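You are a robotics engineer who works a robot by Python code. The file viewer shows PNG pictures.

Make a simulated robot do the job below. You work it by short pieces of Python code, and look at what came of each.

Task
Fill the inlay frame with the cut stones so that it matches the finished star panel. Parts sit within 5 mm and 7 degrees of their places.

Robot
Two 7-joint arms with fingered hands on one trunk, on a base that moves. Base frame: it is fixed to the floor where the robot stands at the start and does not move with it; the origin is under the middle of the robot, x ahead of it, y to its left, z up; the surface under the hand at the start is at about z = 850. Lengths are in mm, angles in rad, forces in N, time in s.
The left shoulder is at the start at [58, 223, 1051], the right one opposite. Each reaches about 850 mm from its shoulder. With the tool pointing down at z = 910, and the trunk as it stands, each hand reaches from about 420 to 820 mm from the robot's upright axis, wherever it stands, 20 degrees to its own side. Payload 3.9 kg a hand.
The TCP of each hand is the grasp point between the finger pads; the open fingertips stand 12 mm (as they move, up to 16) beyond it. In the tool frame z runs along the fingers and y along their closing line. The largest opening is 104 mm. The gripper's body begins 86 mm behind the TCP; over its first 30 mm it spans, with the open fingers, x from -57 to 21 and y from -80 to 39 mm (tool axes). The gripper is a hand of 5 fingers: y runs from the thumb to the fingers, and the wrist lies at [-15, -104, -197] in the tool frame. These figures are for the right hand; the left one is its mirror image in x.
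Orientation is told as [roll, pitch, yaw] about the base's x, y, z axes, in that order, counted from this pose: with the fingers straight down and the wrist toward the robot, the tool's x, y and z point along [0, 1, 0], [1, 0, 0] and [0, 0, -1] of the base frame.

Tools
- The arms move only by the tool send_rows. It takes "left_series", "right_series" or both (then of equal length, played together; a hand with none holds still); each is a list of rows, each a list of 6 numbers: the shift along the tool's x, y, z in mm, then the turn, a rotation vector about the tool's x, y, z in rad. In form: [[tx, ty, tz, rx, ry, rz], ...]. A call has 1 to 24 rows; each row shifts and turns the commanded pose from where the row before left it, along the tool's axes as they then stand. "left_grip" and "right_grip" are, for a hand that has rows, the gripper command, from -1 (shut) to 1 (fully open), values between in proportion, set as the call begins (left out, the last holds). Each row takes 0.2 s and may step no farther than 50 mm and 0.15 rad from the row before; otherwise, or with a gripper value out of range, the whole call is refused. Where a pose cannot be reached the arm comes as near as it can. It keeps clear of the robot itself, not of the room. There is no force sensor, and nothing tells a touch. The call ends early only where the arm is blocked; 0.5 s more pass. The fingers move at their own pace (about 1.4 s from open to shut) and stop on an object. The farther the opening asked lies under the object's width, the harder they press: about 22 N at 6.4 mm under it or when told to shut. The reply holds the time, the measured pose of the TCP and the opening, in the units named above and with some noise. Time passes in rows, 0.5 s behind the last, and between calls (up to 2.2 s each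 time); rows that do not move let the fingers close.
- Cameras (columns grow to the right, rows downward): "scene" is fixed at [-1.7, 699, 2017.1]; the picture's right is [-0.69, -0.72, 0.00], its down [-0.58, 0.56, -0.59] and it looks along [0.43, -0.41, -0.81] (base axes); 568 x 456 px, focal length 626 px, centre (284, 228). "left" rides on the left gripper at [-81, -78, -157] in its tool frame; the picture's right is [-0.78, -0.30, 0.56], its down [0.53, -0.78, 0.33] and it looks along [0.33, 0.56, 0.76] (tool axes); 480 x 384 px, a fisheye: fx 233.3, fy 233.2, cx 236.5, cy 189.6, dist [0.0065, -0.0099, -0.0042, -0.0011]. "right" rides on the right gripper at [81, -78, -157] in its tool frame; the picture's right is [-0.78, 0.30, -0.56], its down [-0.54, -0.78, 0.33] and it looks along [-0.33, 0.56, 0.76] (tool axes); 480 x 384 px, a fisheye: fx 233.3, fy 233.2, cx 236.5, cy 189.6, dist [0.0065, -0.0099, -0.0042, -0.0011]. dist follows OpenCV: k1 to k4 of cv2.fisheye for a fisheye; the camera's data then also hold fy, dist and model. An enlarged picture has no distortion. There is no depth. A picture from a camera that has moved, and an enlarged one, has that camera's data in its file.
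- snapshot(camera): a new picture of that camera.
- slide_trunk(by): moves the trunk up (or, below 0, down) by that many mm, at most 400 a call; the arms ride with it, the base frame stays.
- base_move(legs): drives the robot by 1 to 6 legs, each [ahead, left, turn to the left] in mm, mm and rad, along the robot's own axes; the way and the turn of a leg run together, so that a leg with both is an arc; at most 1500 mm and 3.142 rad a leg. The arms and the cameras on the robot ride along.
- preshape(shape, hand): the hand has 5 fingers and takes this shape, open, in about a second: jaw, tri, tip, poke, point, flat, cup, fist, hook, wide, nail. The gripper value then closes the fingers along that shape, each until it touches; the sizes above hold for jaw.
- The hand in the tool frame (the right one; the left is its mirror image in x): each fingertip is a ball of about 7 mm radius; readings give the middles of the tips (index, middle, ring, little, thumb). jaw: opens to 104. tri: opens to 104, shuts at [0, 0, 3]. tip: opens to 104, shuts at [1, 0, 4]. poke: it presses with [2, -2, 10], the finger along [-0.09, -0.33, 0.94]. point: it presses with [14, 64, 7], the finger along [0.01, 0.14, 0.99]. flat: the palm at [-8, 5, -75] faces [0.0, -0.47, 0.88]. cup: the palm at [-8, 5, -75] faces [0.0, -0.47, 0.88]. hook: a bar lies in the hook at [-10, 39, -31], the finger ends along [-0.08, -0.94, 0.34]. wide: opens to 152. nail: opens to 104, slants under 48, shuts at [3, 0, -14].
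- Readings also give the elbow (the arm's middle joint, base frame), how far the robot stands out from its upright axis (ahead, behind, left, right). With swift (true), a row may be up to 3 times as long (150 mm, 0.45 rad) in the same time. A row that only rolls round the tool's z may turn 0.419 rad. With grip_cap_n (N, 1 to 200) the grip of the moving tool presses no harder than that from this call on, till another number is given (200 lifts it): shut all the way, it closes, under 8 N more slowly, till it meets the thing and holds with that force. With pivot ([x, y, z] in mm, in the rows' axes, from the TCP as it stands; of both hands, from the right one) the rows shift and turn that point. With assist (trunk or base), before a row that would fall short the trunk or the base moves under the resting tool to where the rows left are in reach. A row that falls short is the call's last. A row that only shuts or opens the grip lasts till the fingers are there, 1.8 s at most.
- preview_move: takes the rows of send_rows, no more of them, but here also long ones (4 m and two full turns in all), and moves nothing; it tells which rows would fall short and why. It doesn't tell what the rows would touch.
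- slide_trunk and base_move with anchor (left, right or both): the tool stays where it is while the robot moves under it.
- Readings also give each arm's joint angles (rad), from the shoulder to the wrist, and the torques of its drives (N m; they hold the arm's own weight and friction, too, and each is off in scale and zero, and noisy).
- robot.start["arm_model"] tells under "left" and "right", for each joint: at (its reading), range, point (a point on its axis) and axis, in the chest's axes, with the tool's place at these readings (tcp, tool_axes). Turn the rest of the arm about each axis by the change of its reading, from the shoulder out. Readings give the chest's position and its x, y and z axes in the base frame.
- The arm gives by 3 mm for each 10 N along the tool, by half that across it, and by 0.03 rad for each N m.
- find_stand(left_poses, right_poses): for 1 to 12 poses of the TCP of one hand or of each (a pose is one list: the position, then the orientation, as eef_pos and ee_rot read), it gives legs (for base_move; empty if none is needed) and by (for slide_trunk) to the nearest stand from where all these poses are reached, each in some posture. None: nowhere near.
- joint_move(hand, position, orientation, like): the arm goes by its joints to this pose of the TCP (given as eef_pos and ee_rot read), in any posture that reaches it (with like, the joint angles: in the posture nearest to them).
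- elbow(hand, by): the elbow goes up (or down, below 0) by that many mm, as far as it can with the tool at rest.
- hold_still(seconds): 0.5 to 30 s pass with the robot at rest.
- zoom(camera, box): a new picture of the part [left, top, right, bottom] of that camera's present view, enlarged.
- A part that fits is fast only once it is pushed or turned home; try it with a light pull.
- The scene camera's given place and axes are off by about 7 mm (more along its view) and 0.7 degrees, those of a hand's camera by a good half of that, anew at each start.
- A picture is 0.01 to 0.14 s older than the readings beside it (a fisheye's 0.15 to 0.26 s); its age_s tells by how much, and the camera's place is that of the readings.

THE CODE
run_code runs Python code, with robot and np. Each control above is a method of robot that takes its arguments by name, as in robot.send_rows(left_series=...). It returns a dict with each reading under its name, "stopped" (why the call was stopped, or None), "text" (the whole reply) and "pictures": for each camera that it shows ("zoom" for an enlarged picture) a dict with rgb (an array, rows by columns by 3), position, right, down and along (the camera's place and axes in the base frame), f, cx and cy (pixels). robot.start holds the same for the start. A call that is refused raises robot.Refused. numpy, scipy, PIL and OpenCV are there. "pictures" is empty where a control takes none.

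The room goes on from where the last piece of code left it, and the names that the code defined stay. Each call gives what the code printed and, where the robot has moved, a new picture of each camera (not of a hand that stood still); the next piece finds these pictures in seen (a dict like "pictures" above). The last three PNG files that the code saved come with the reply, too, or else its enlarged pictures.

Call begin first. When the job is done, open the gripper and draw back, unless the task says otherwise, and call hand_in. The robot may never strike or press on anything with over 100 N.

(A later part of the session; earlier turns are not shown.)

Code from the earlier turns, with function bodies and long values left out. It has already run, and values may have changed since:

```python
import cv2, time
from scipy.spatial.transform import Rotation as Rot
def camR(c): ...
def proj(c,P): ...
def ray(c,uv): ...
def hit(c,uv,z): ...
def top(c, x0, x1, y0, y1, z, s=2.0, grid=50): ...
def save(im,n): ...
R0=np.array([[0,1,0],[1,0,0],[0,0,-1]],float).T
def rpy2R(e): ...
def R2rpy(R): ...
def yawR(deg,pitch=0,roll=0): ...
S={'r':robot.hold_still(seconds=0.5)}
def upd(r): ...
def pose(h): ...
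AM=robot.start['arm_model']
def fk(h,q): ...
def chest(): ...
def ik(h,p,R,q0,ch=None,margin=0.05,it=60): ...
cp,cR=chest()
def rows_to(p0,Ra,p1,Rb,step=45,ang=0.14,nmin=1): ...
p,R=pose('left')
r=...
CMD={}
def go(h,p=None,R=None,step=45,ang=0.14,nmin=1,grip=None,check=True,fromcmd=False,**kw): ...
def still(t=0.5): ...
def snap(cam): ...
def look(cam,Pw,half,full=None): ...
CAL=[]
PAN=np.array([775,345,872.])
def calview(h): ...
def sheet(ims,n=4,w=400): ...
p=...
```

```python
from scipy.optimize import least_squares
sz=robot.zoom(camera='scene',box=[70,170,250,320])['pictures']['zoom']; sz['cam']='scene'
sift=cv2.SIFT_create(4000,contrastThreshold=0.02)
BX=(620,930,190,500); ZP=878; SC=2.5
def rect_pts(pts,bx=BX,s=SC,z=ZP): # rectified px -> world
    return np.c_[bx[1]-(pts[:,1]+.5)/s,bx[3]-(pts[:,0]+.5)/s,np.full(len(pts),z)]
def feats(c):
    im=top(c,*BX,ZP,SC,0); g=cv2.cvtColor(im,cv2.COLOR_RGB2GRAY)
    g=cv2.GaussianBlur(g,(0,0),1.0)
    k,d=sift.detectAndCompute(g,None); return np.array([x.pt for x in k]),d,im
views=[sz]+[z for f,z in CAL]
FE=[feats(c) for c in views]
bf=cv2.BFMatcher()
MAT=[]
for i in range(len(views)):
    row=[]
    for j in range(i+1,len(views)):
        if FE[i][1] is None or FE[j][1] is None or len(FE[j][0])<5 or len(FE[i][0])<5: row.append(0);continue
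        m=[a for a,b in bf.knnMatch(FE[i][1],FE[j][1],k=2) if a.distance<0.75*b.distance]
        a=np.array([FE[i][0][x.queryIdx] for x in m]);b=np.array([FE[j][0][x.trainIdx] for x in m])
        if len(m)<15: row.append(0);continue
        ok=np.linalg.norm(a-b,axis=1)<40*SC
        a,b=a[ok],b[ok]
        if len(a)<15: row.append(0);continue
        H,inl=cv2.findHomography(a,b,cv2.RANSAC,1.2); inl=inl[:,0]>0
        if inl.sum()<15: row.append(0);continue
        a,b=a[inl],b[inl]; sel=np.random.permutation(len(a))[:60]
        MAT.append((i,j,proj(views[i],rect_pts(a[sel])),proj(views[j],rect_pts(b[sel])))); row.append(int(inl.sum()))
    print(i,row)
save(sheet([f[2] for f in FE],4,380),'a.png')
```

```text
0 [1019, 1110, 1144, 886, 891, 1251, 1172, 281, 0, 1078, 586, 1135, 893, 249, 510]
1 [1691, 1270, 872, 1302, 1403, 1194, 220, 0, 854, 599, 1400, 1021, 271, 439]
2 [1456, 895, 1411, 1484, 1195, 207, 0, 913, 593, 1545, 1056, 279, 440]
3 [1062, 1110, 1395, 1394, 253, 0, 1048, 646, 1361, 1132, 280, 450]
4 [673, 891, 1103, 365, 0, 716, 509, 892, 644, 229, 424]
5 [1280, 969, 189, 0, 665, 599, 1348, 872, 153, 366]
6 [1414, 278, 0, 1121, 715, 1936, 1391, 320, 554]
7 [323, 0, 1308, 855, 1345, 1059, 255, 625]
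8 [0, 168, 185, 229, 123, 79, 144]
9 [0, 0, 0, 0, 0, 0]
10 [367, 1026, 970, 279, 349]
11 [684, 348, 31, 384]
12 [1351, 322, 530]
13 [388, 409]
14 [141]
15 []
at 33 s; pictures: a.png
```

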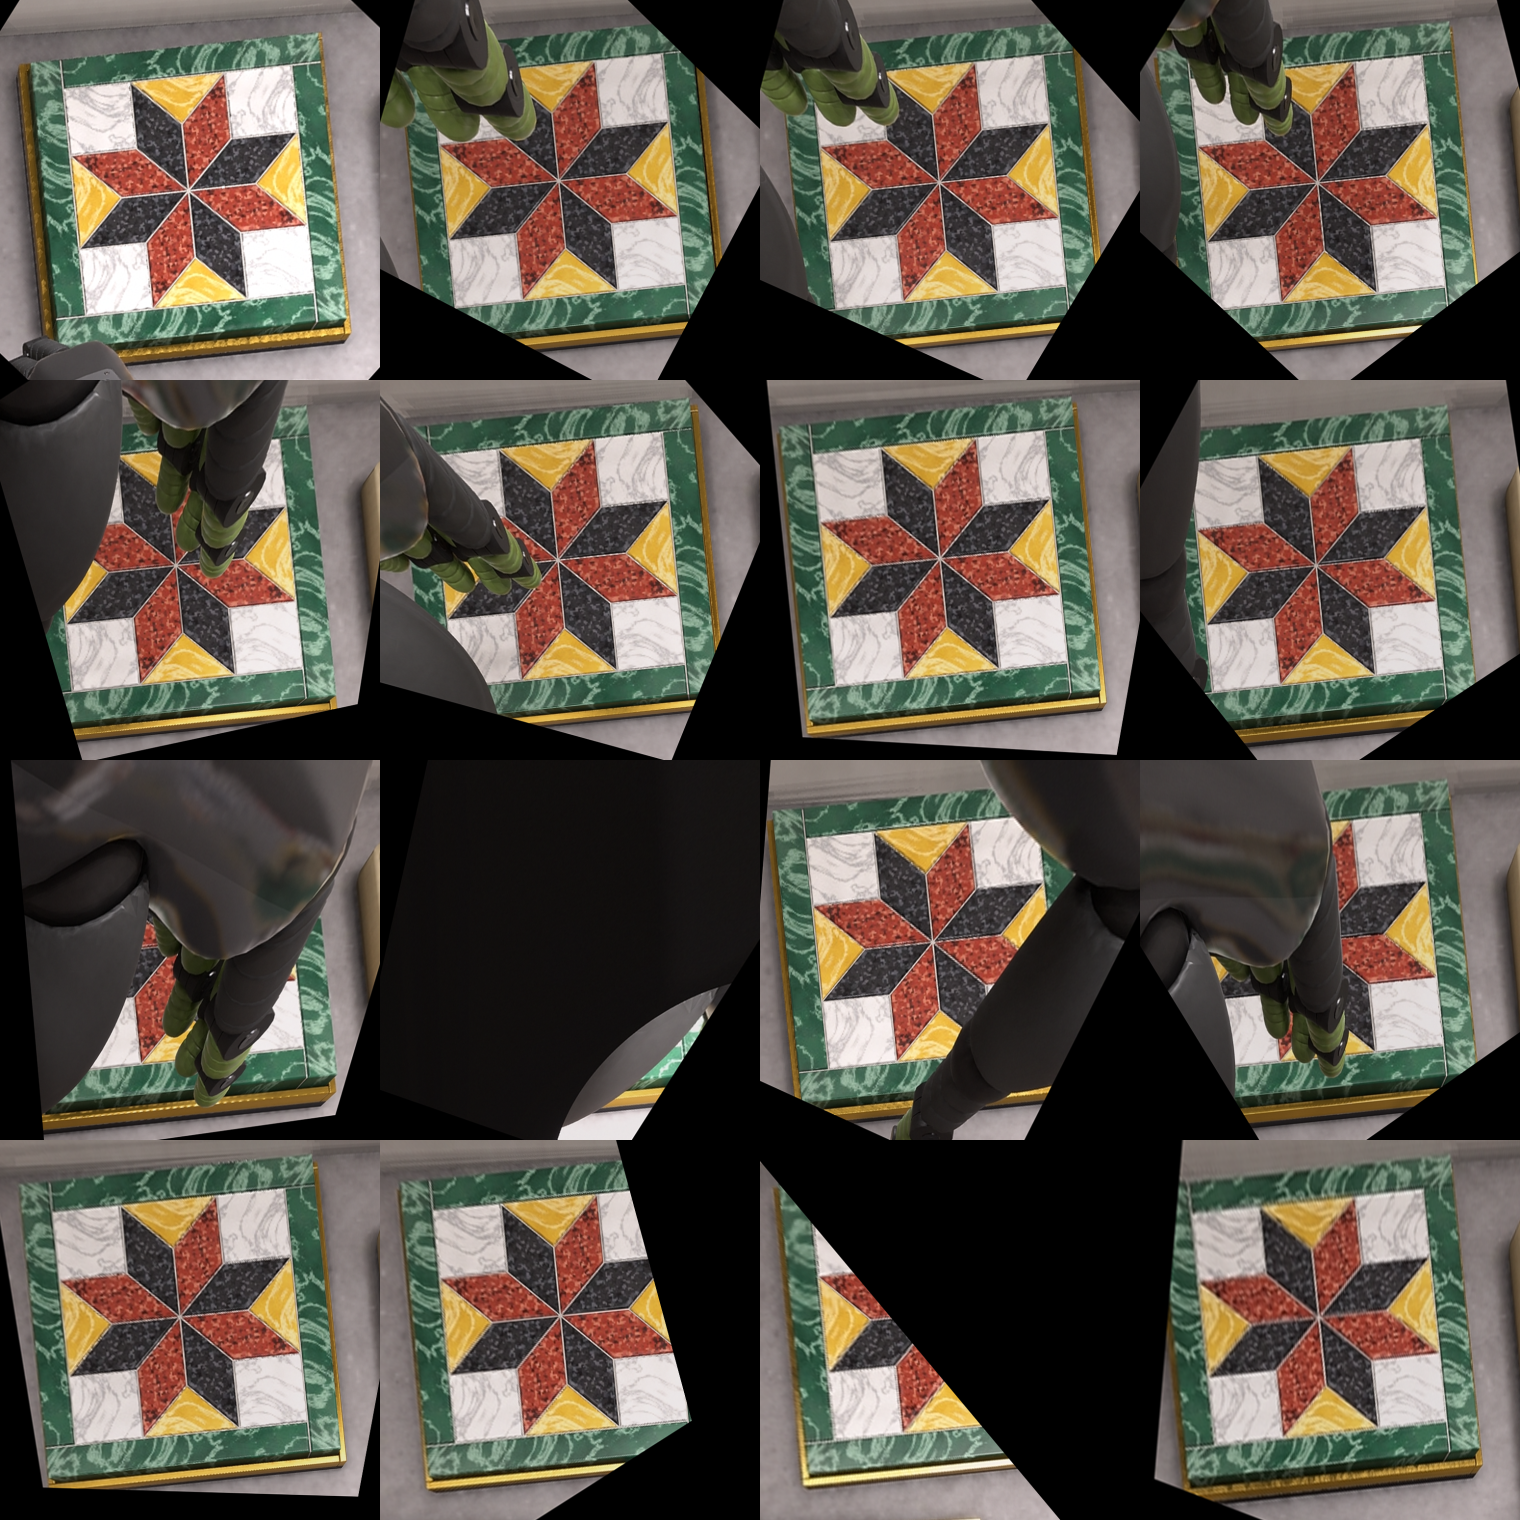

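```python
def corr(c,d):
    R=camR(c); o=dict(c)
    o['position']=c['position']+R.T@d[:3]
    R2=Rot.from_rotvec(d[3:6]/1000).as_matrix().T@R
    o['right'],o['down'],o['along']=R2; return o
def res(x,per=False):
    cs=[corr(v,x[6:12] if v['cam']=='scene' else x[:6]) for v in views]
    out=[]
    for i,j,a,b in MAT:
        out.append((hit(cs[i],a,x[12])-hit(cs[j],b,x[12]))[:,:2])
    if per: return out
    return np.r_[np.concatenate(out).ravel()*0.3,x[:3]/4,x[3:6]/7,x[6:9]/7,x[9:12]/12]
x0=np.zeros(13);x0[12]=878
sol=least_squares(res,x0,loss='soft_l1'); X=sol.x; print(X)
o=res(X,True); print('rms',np.sqrt((np.concatenate(o)**2).mean()))
for (i,j,_,_),e in zip(MAT,o):
    if i==0: print(j,e.mean(0),e.std(0))
```

```text
[ -0.62   1.66   6.53  -1.69  -2.44  -1.55   4.75   2.23  -3.1   -1.26 -12.51   2.43 876.81]
rms 0.8540628351598484
1 [-0.54 -0.07] [0.1  0.18]
2 [0.64 0.65] [0.15 0.13]
3 [-0.19 -0.13] [0.12 0.23]
4 [ 0.95 -0.08] [0.39 0.21]
5 [-0.14 -0.15] [0.13 0.1 ]
6 [ 0.45 -0.01] [0.14 0.28]
7 [-0.05 -0.2 ] [0.2  0.19]
8 [0.77 0.77] [0.2  0.14]
10 [-0.41  0.43] [0.13 0.17]
11 [-0.34 -1.12] [0.18 0.18]
12 [-0.76  0.54] [0.21 0.23]
13 [0.36 0.73] [0.22 0.22]
14 [-0.35  0.01] [0.14 0.16]
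15 [-0.33 -1.47] [0.22 0.21]
at 33 s; pictures: none, as the robot has not moved
```

```python
for p,yw,pt,rl in [((600,400,1000),20,-30,0),((620,400,1000),20,-30,25),((640,380,1000),10,-10,-25),((680,380,1000),10,15,0),((650,360,980),20,0,25),((640,420,980),0,-35,-20),((660,400,950),20,-15,0)]:
    try:
        go('left',p,yawR(yw,pt,rl)); calview('left')
    except RuntimeError as e: print(p,yw,str(e)[:200])
go('left',(560,420,1020),yawR(10))
def matchall(views):
    FE=[feats(c) for c in views]; MAT=[]
    for i in range(len(views)):
        for j in range(i+1,len(views)):
            if FE[i][1] is None or FE[j][1] is None or len(FE[j][0])<5 or len(FE[i][0])<5: continue
            m=[a for a,b in bf.knnMatch(FE[i][1],FE[j][1],k=2) if a.distance<0.75*b.distance]
            if len(m)<30: continue
            a=np.array([FE[i][0][x.queryIdx] for x in m]);b=np.array([FE[j][0][x.trainIdx] for x in m])
            ok=np.linalg.norm(a-b,axis=1)<40*SC; a,b=a[ok],b[ok]
            if len(a)<30: continue
            H,inl=cv2.findHomography(a,b,cv2.RANSAC,1.0); inl=inl[:,0]>0
            if inl.sum()<60: continue
            a,b=a[inl],b[inl]; sel=np.random.permutation(len(a))[:30]
            MAT.append((i,j,proj(views[i],rect_pts(a[sel])),proj(views[j],rect_pts(b[sel]))))
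    return MAT
views=[sz]+[z for f,z in CAL]; MAT=matchall(views)
def res2(x,per=False):
    cs=[corr(v,x[6:12]) if v['cam']=='scene' else corr(corr(v,x[:6]),x[13+6*k:19+6*k]) for k,v in enumerate(views)]
    out=[(hit(cs[i],a,x[12])-hit(cs[j],b,x[12]))[:,:2] for i,j,a,b in MAT]
    if per: return out
    n=x[13:].reshape(-1,6)
    return np.r_[np.concatenate(out).ravel()/0.3*0.3,x[:3]/4,x[3:6]/7,x[6:9]/7,x[9:12]/12,(n[:,:3]/0.4).ravel(),(n[:,3:]/1.5).ravel()]
x0=np.r_[X,np.zeros(6*len(views))]
sol=least_squares(res2,x0); X2=sol.x; print(X2[:13]); 
print('sd',np.sqrt(np.diag(np.linalg.inv(sol.jac.T@sol.jac)))[:13])
print('rms',np.sqrt((np.concatenate(res2(X2,True))**2).mean())); print(X2[13:].reshape(-1,6))
```

```text
16 [ 600.5  398.5 1000.9] [ -0.06 -30.14  19.6 ] [18.6, 1.6, 1062.2] [1.747, 1.25, -1.377, 1.958, 0.609, -1.192, 1.173]
17 [619.7 400.8 999.3] [ 25.15 -29.74  19.88] [16.1, 1.1, 1064.2] [1.784, 0.972, -1.491, 1.812, 0.393, -1.599, 1.056]
18 [641.1 381.3 999.2] [-25.04 -10.14  10.49] [17.1, 1.9, 1063.5] [1.682, 1.143, -1.203, 1.447, 1.473, -0.97, 0.59]
19 [679.3 378.5 999.5] [ 0.29 15.01  9.85] [23.2, 0.6, 1054.7] [1.979, 0.552, -1.379, 0.609, 1.337, -1.543, 0.206]
20 [649.5 360.  983. ] [24.87  0.   19.82] [19.8, -0.4, 1058.5] [1.967, 0.684, -1.59, 1.286, 0.949, -1.623, 0.723]
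21 [639.6 422.6 979.3] [-19.88 -35.18   0.06] [19.5, 0.0, 1059.0] [1.56, 1.346, -1.311, 1.543, 1.78, -0.368, 0.031]
22 [658.8 397.9 948.5] [  0.23 -14.95  19.88] [20.1, 1.9, 1059.7] [1.84, 1.033, -1.525, 1.56, 0.89, -1.145, 0.995]
[ -0.23   1.47   6.33  -1.03  -2.31   1.19  -0.17  -1.99  -6.65  -4.12  -8.09   3.28 876.75]
sd [0.26 0.26 0.35 0.73 0.63 0.76 1.93 1.86 1.85 1.29 1.42 1.01 0.39]
rms 0.1070792726072279
[[ 0.    0.   -0.    0.    0.    0.  ]
 [ 0.14  0.27 -0.15 -0.35  0.57  0.18]
 [-0.26 -0.15 -0.08  0.16 -0.54  0.92]
 [ 0.26 -0.13  0.44  0.72  0.49 -0.2 ]
 [-0.22 -0.11 -0.46  0.99 -1.6   0.07]
 [ 0.35 -0.11 -0.18 -0.76  0.11 -0.21]
 [ 0.13 -0.54  0.68  0.33  0.61 -0.06]
 [ 0.26 -0.26  0.25  0.51  0.68  0.75]
 [-0.17  0.44 -0.32 -0.72 -1.7   0.52]
 [-0.   -0.    0.    0.    0.    0.  ]
 [ 0.03  0.33  0.21 -0.01  1.42  0.34]
 [ 0.02 -0.75  0.52  0.96  1.86 -0.59]
 [-0.24  0.2   0.08 -1.73 -0.29 -0.05]
 [ 0.24 -0.56  0.23 -1.8  -0.63 -1.82]
 [-0.7   0.27 -0.33 -0.56 -0.16 -0.06]
 [ 0.31 -0.17 -0.42  1.13  1.7   1.55]
 [-0.33  0.16 -0.37  1.01 -0.42  0.08]
 [ 0.3   0.68  0.35 -0.35 -1.41  0.28]
 [ 0.13 -0.3  -0.3   0.99  0.56  0.46]
 [-0.45  0.35  0.11 -0.72 -0.4  -0.59]
 [ 0.41  0.27 -0.12 -0.35 -0.43 -0.29]
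 [-0.09 -0.05  0.08  0.86 -0.33 -0.01]
 [-0.12  0.2  -0.17 -0.34 -0.19 -1.24]]
at 50 s; pictures: scene, left, 127_zoom.png, 132_zoom.png, 137_zoom.png
```

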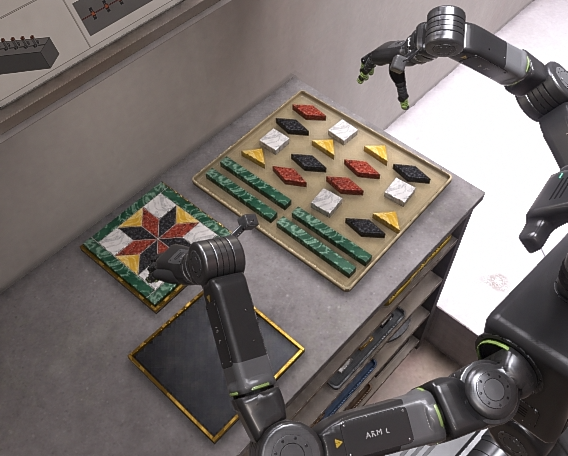

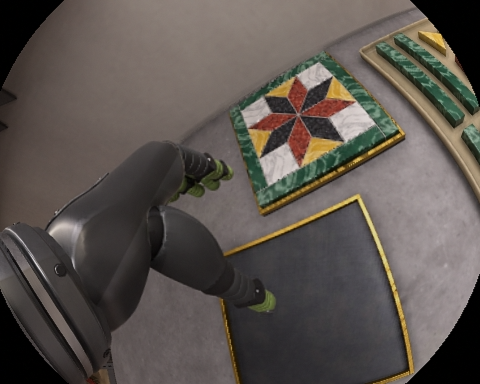

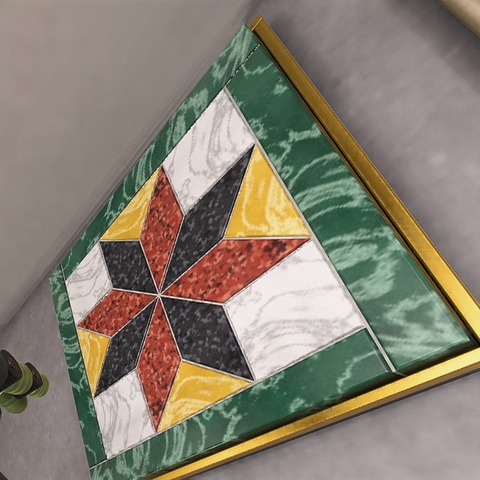

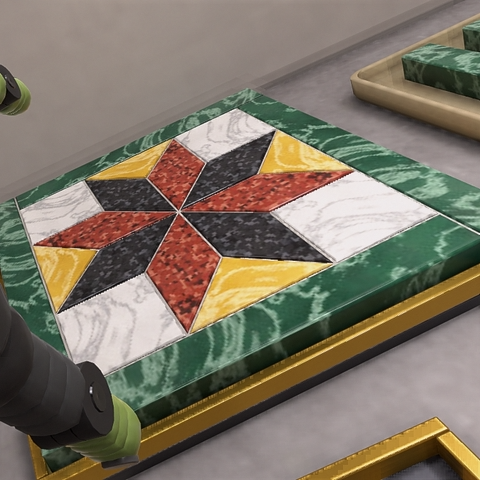

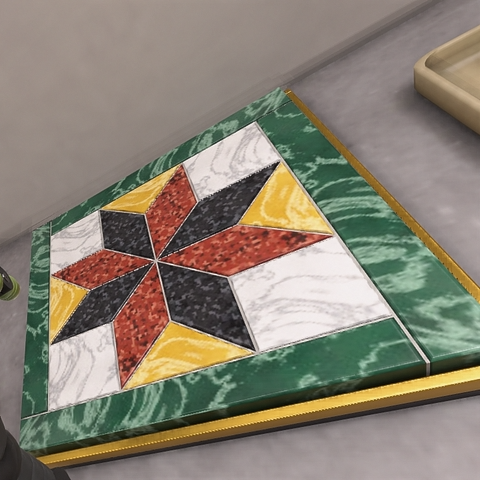

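```python
DC={'left':X2[:6].copy(),'scene':X2[6:12].copy(),'right':np.zeros(6)}
CV=[corr(v,X2[6:12]) if v['cam']=='scene' else corr(corr(v,X2[:6]),X2[13+6*k:19+6*k]) for k,v in enumerate(views)]
def snap(cam):
    c=robot.snapshot(camera=cam)['pictures'][cam]; c=corr(c,DC[cam]); c['cam']=cam; c['r']=S['r']; return c
def zoombox(cam,box):
    z=robot.zoom(camera=cam,box=[int(round(b)) for b in box])['pictures']['zoom']; z=corr(z,DC[cam]); z['cam']=cam; z['r']=S['r']; return z
def look(cam,Pw,half,full=None):
    c=full or snap(cam); Pw=np.array(Pw,float)
    uv=proj(c,Pw); d=np.linalg.norm(Pw-c['position']); hp=half/d*c['f']
    H,W=c['rgb'].shape[:2]
    hx=hp*(568/456 if cam=='scene' else 1)
    return zoombox(cam,[max(0,uv[0]-hx),max(0,uv[1]-hp),min(W,uv[0]+hx),min(H,uv[1]+hp)])
ZT=876.75
ims=[top(CV[k],630,920,210,500,ZT,4,0) for k in [0,2,6,7,12,13,16,17,18,20,22]]
med=np.median(np.array(ims),0).astype(np.uint8); save(med,'a.png')
im=CV[21]['rgb']; save(cv2.resize(im,None,fx=2.5,fy=2.5,interpolation=cv2.INTER_CUBIC),'b.png')
```

```text
at 50 s; pictures: a.png, b.png
```

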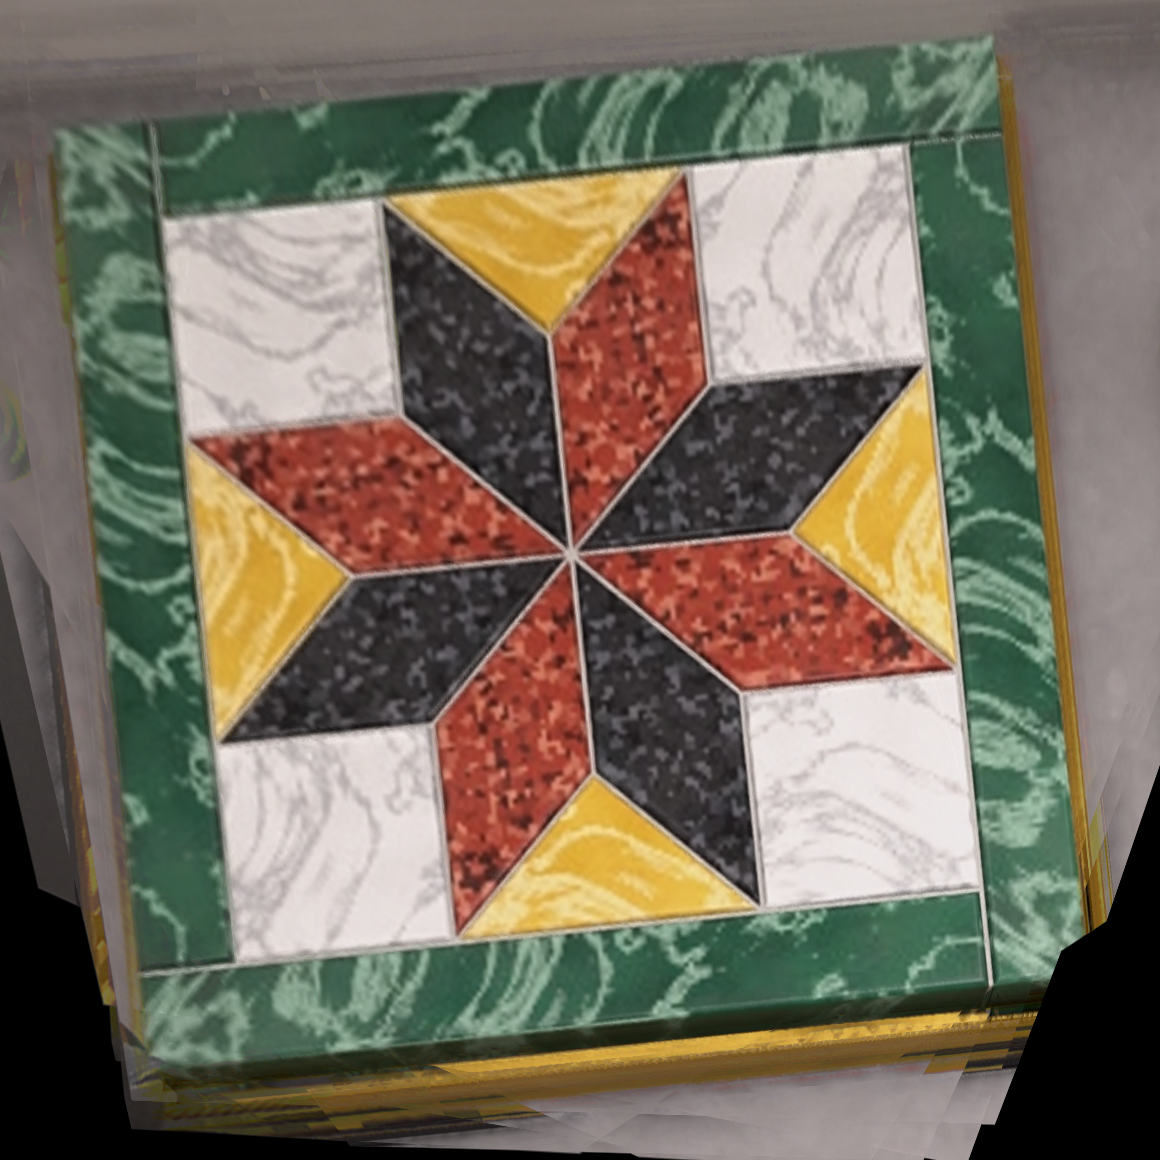

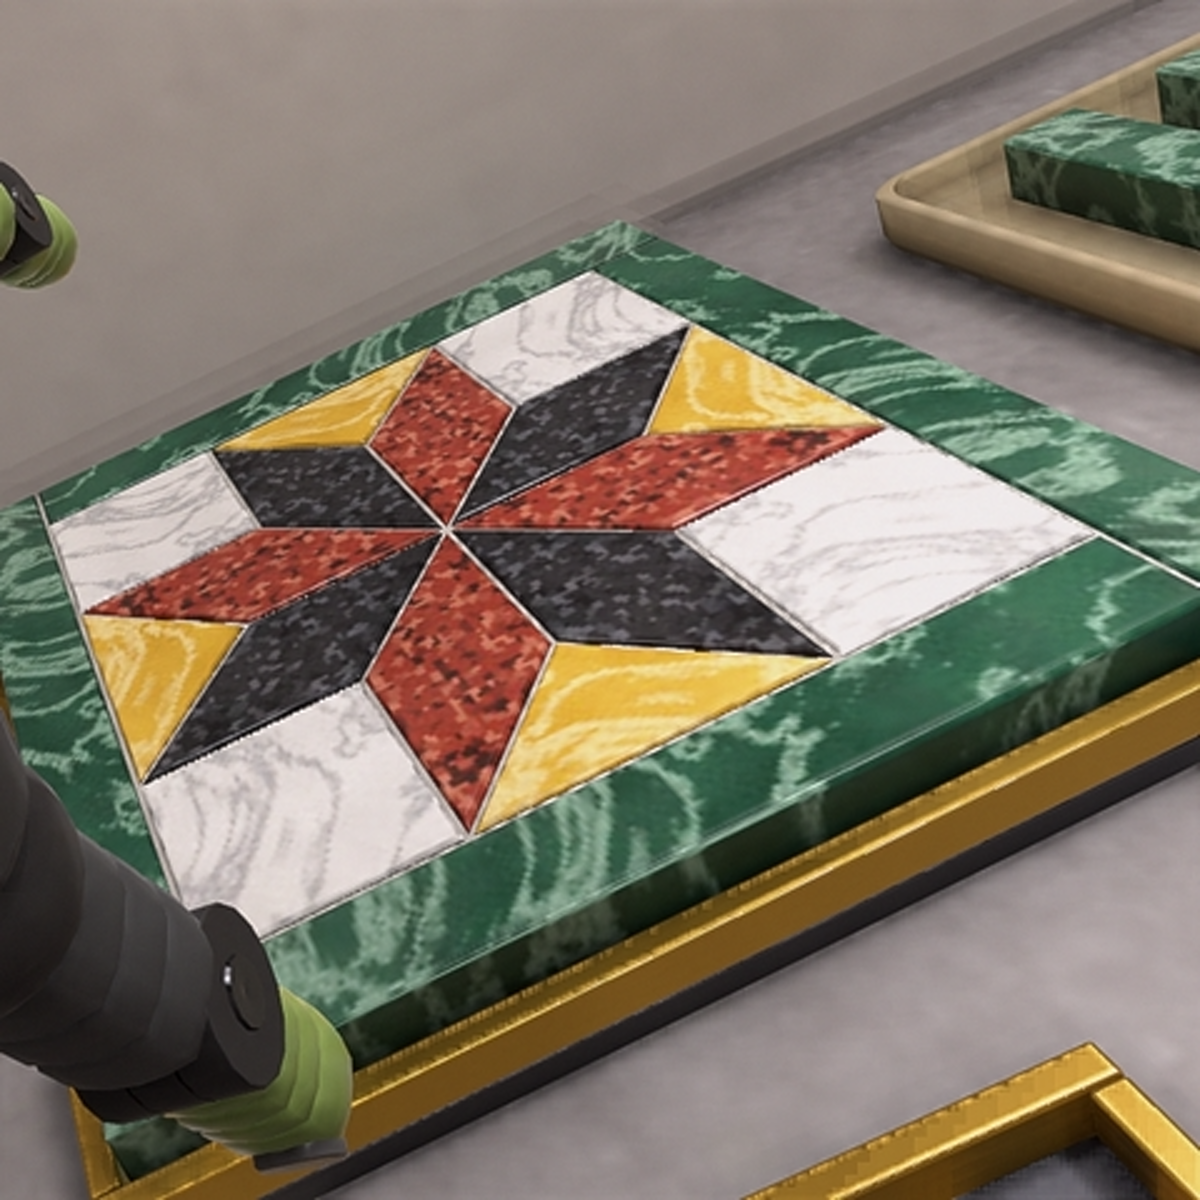

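```python
Z6=[[0,0,0,0,0,0]]
def grip(h,g,n=1,**kw):
    return upd(robot.send_rows(**{h+'_series':Z6*n,h+'_grip':float(g)},**kw))
ims=[]
for sh in ['jaw','tri','tip','nail']:
    upd(robot.preshape(shape=sh,hand='left'))
    for g in [0.3,0.0,-0.25,-0.55,-0.8]:
        r=grip('left',g); print(sh,g,r['left_opening'],r['left_fingertips'])
        if g in (-0.25,):
            p,R=pose('left'); ims.append(look('left',p,60)['rgb']); ims.append(look('scene',p+[0,0,20],80)['rgb'])
save(sheet(ims,4,450),'a.png')
```

```text
jaw 0.3 65.0 [[-5.8, 40.4, 4.2], [11.2, 40.3, 4.8], [27.1, 42.1, -0.1], [41.6, 43.6, -13.1], [-0.5, -39.2, 3.1]]
jaw 0.0 50.7 [[-6.2, 32.4, 4.0], [11.2, 32.8, 3.8], [26.9, 34.1, 0.8], [42.7, 36.1, -12.8], [0.2, -31.9, 2.5]]
jaw -0.25 39.3 [[-5.6, 25.3, 4.2], [10.6, 26.2, 4.5], [27.6, 27.8, 0.2], [42.3, 30.1, -11.2], [0.3, -27.3, 2.8]]
jaw -0.55 24.2 [[-6.4, 17.9, 3.6], [11.2, 18.9, 4.2], [27.2, 19.8, -0.2], [42.3, 20.5, -12.1], [-0.2, -18.4, 2.0]]
jaw -0.8 8.9 [[-5.9, 10.8, 4.1], [10.3, 12.3, 4.0], [26.5, 12.1, -0.9], [42.2, 14.2, -11.3], [0.7, -10.8, 3.1]]
tri 0.3 67.8 [[-9.4, 41.9, 4.1], [9.5, 41.1, 4.6], [24.8, -6.8, -55.7], [37.3, -8.1, -62.4], [0.2, -38.6, 3.9]]
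tri 0.0 51.3 [[-8.8, 33.4, 4.6], [8.6, 32.3, 4.0], [25.3, -7.0, -54.6], [35.8, -7.8, -61.4], [0.2, -33.1, 3.5]]
tri -0.25 38.6 [[-8.5, 26.8, 4.9], [9.2, 26.3, 4.3], [25.3, -7.0, -54.6], [35.7, -8.1, -60.8], [0.3, -27.1, 3.0]]
tri -0.55 23.5 [[-8.1, 18.4, 2.9], [9.1, 18.1, 3.1], [25.3, -7.0, -54.6], [36.8, -8.0, -61.1], [0.3, -17.7, 2.9]]
tri -0.8 9.7 [[-7.7, 13.2, 4.1], [9.2, 12.0, 4.5], [25.3, -7.0, -54.6], [36.0, -7.7, -61.0], [0.2, -12.6, 3.5]]
tip 0.3 67.4 [[-0.6, 40.6, 4.4], [9.6, -4.7, -47.3], [25.3, -7.0, -54.6], [35.9, -8.0, -62.0], [0.1, -40.6, 3.1]]
tip 0.0 51.5 [[0.2, 32.5, 3.7], [7.6, -3.4, -46.7], [25.3, -7.0, -54.6], [35.9, -8.0, -62.0], [0.5, -34.4, 2.9]]
tip -0.25 39.7 [[0.1, 26.3, 4.1], [8.6, -4.0, -46.3], [24.9, -6.6, -55.5], [35.9, -8.0, -62.0], [0.3, -27.0, 2.7]]
tip -0.55 24.2 [[-1.7, 14.5, 3.7], [8.6, -4.0, -46.3], [24.9, -6.6, -55.5], [37.5, -7.6, -62.1], [0.1, -16.6, 2.2]]
tip -0.8 9.9 [[-1.0, 9.9, 3.0], [8.7, -4.3, -47.8], [24.9, -6.6, -55.5], [36.0, -7.8, -61.9], [-0.5, -10.9, 2.5]]
nail 0.3 69.4 [[0.0, 34.5, 2.8], [8.9, -3.9, -47.9], [24.3, -7.1, -57.1], [36.0, -8.5, -63.4], [0.2, -34.9, 0.8]]
nail 0.0 51.4 [[0.5, 33.4, -11.8], [9.4, -3.8, -46.9], [24.2, -6.9, -55.4], [35.6, -8.4, -60.5], [-1.6, -33.6, -12.0]]
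nail -0.25 39.4 [[-1.2, 25.8, -13.5], [9.4, -3.8, -46.9], [25.2, -7.1, -55.7], [37.2, -8.2, -62.6], [-1.5, -25.9, -15.0]]
nail -0.55 23.5 [[-1.7, 19.0, -13.8], [9.4, -3.8, -46.9], [24.9, -6.7, -54.6], [36.1, -8.3, -61.5], [-1.8, -19.5, -15.1]]
nail -0.8 11.0 [[-2.6, 13.5, -13.2], [9.4, -3.8, -46.9], [25.3, -7.9, -55.5], [36.1, -8.3, -61.5], [-2.1, -14.1, -14.8]]
at 79 s; pictures: scene, left, a.png
```

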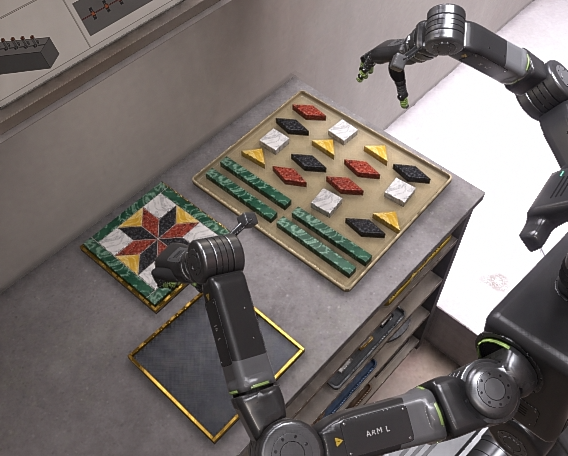

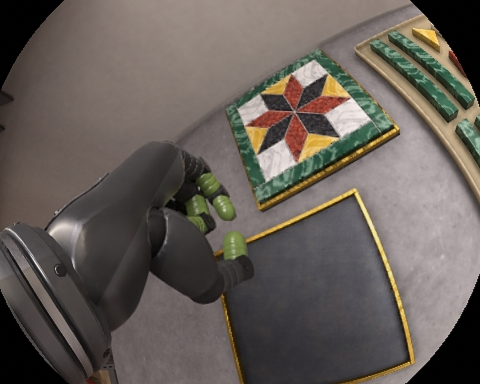

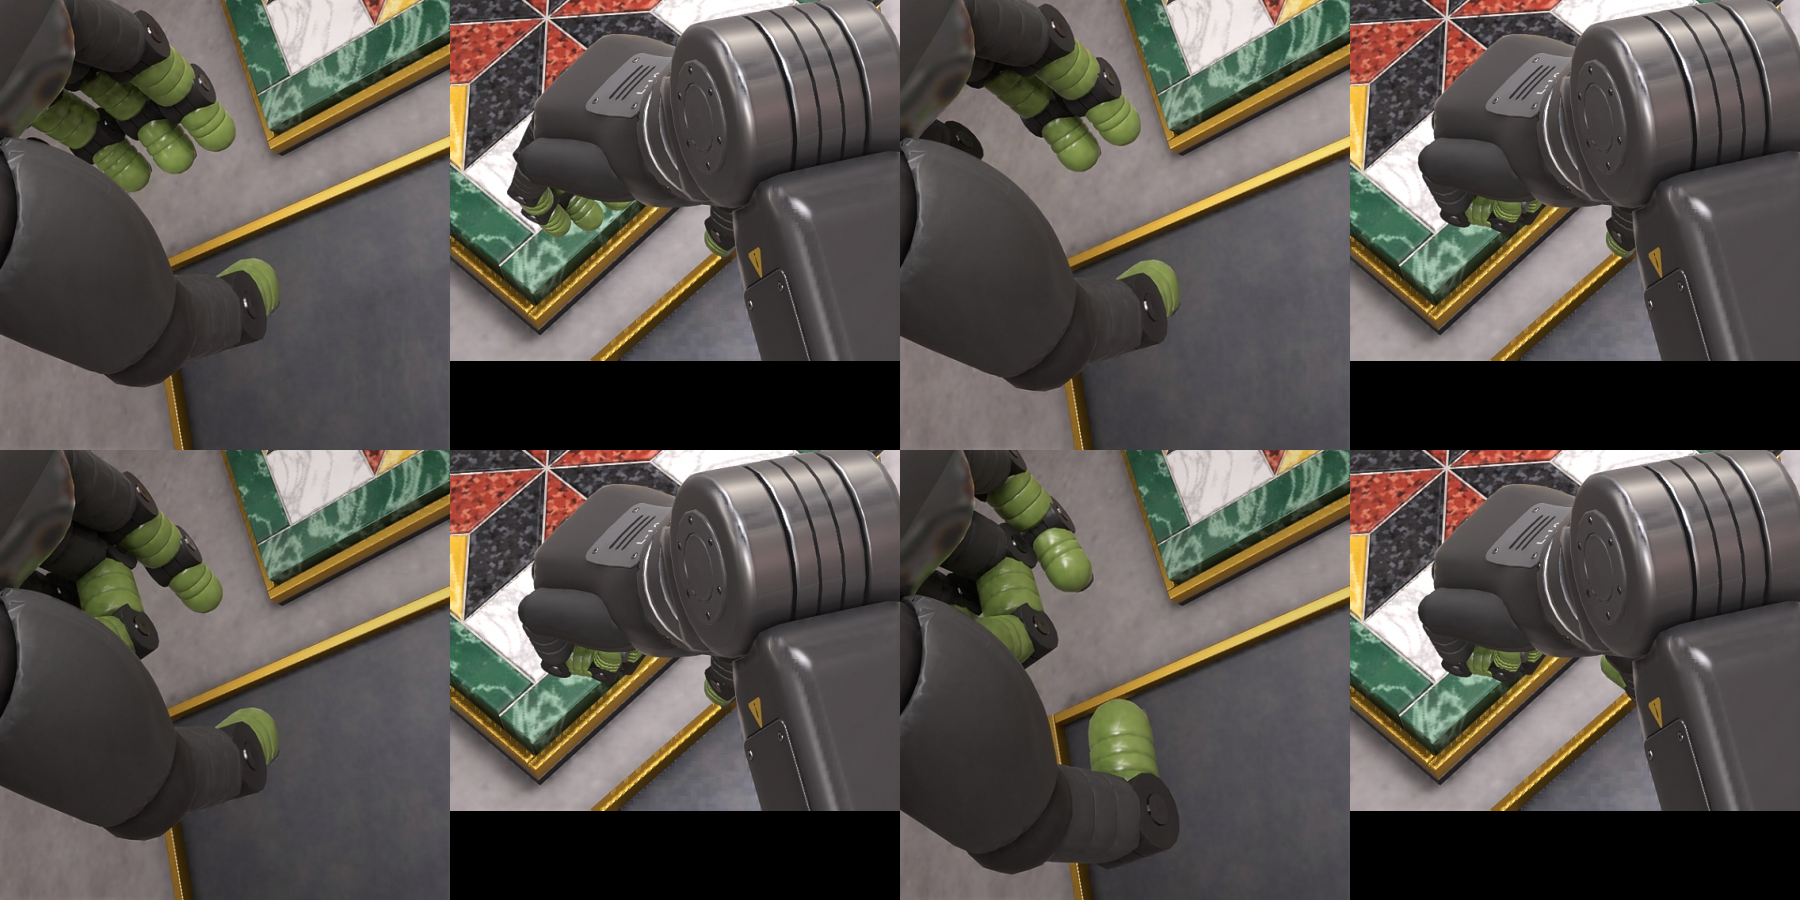

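```python
upd(robot.preshape(shape='tri',hand='left'))
FV=[]
FC=np.array([480,428,862.])
cor=[FC+Rot.from_euler('z',3.5,degrees=True).apply([a*122,b*122,0]) for a,b in [(1,1),(1,-1),(-1,-1),(-1,1)]]
for p,yw in [((500,520,1000),10),((520,480,960),-30),((470,440,960),60)]:
    go('left',p,yawR(yw)); still(); f=snap('left')
    zs=[]
    for c in cor:
        uv=proj(f,c)
        if 20<uv[0]<460 and 20<uv[1]<364: zs.append(look('left',c,30,f))
    FV.append((f,zs))
save(sheet([z['rgb'] for f,zs in FV for z in zs],4,400),'a.png')
z=zoombox('scene',[330,280,568,456]); save(z['rgb'],'b.png')
print(S['r']['stands out'])
```

```text
[668.0, 421.0, 600.0, 436.0]
at 89 s; pictures: scene, left, a.png, b.png
```

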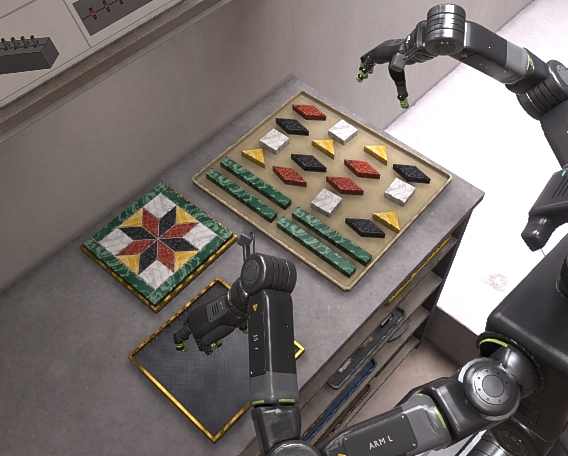

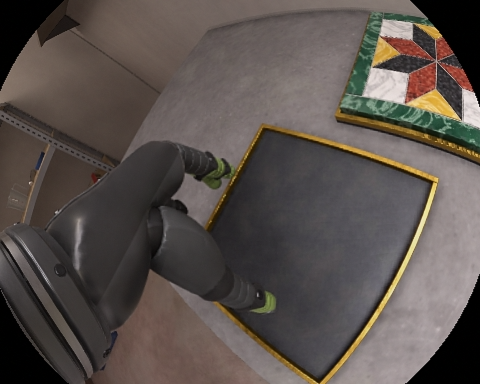

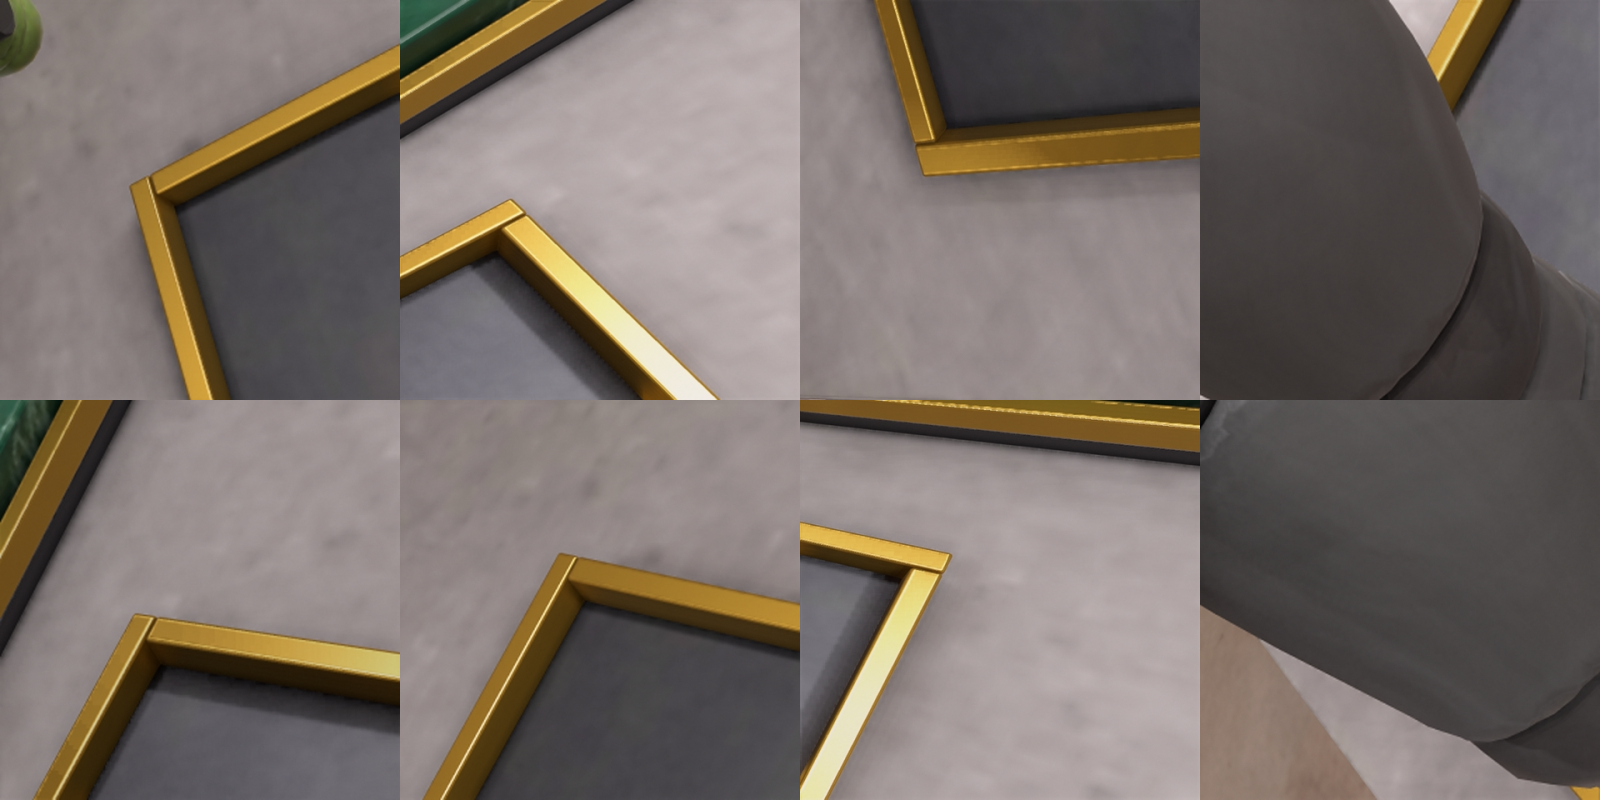

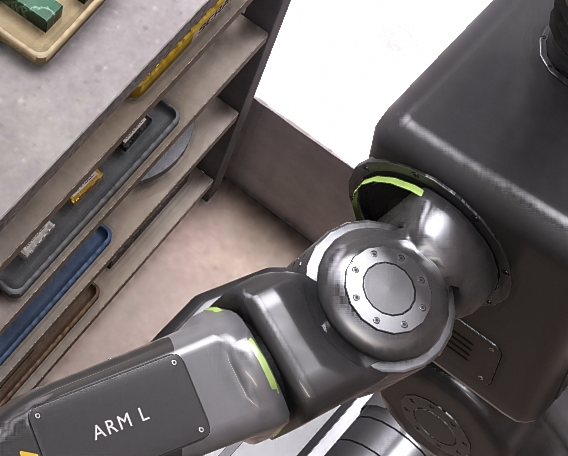

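```python
ZS=[z for f,zs in FV for z in zs]
def tri(obs):
    A=np.zeros((3,3));b=np.zeros(3);ds=[]
    for c,uv in obs:
        d=ray(c,np.array(uv,float)); M=np.eye(3)-np.outer(d,d); A+=M;b+=M@c['position'];ds.append((M,c['position']))
    p=np.linalg.solve(A,b); return p,[round(float(np.linalg.norm(M@(p-o))),2) for M,o in ds]
def sp(k,uv): return (ZS[k],np.array(uv)*ZS[k]['rgb'].shape[1]/400)
print('FL outer',tri([sp(0,(130,186)),sp(5,(160,153))]))
print('FL inner',tri([sp(0,(158,193)),sp(5,(170,179))]))
print('FL bottom',tri([sp(0,(177,208)),sp(5,(185,202))]))
print('FR outer',tri([sp(1,(112,199)),sp(4,(135,214)),sp(6,(152,155))]))
print('FR inner',tri([sp(1,(103,232)),sp(4,(147,238)),sp(6,(112,170))]))
print('FR bottom',tri([sp(1,(98,254)),sp(4,(160,266)),sp(6,(101,179))]))
for uv in [(124,176),(134,141),(146,129)]: print(hit(*sp(2,uv),862),hit(*sp(2,uv),855))
save(cv2.resize(CAL[9][0]['rgb'],None,fx=2.5,fy=2.5,interpolation=cv2.INTER_CUBIC),'a.png')
save(cv2.resize(CAL[7][0]['rgb'],None,fx=2.5,fy=2.5,interpolation=cv2.INTER_CUBIC),'b.png')
save(cv2.resize(snap('right')['rgb'],None,fx=2.5,fy=2.5,interpolation=cv2.INTER_CUBIC),'c.png')
```

```text
FL outer (array([602.17, 571.79, 865.95]), [0.03, 0.03])
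FL inner (array([597.16, 564.9 , 866.06]), [0.16, 0.16])
FL bottom (array([596.16, 564.86, 857.66]), [0.01, 0.01])
FR outer (array([617.69, 320.78, 866.85]), [0.96, 0.74, 0.25])
FR inner (array([610.63, 325.89, 867.29]), [1.26, 0.92, 0.38])
FR bottom (array([611.42, 326.23, 857.61]), [0.87, 0.68, 0.22])
[350.86 556.94 862.  ] [348.7  559.95 855.  ]
[357.35 552.28 862.  ] [355.34 555.17 855.  ]
[359.59 548.49 862.  ] [357.63 551.3  855.  ]
at 91 s; pictures: a.png, b.png, c.png
```

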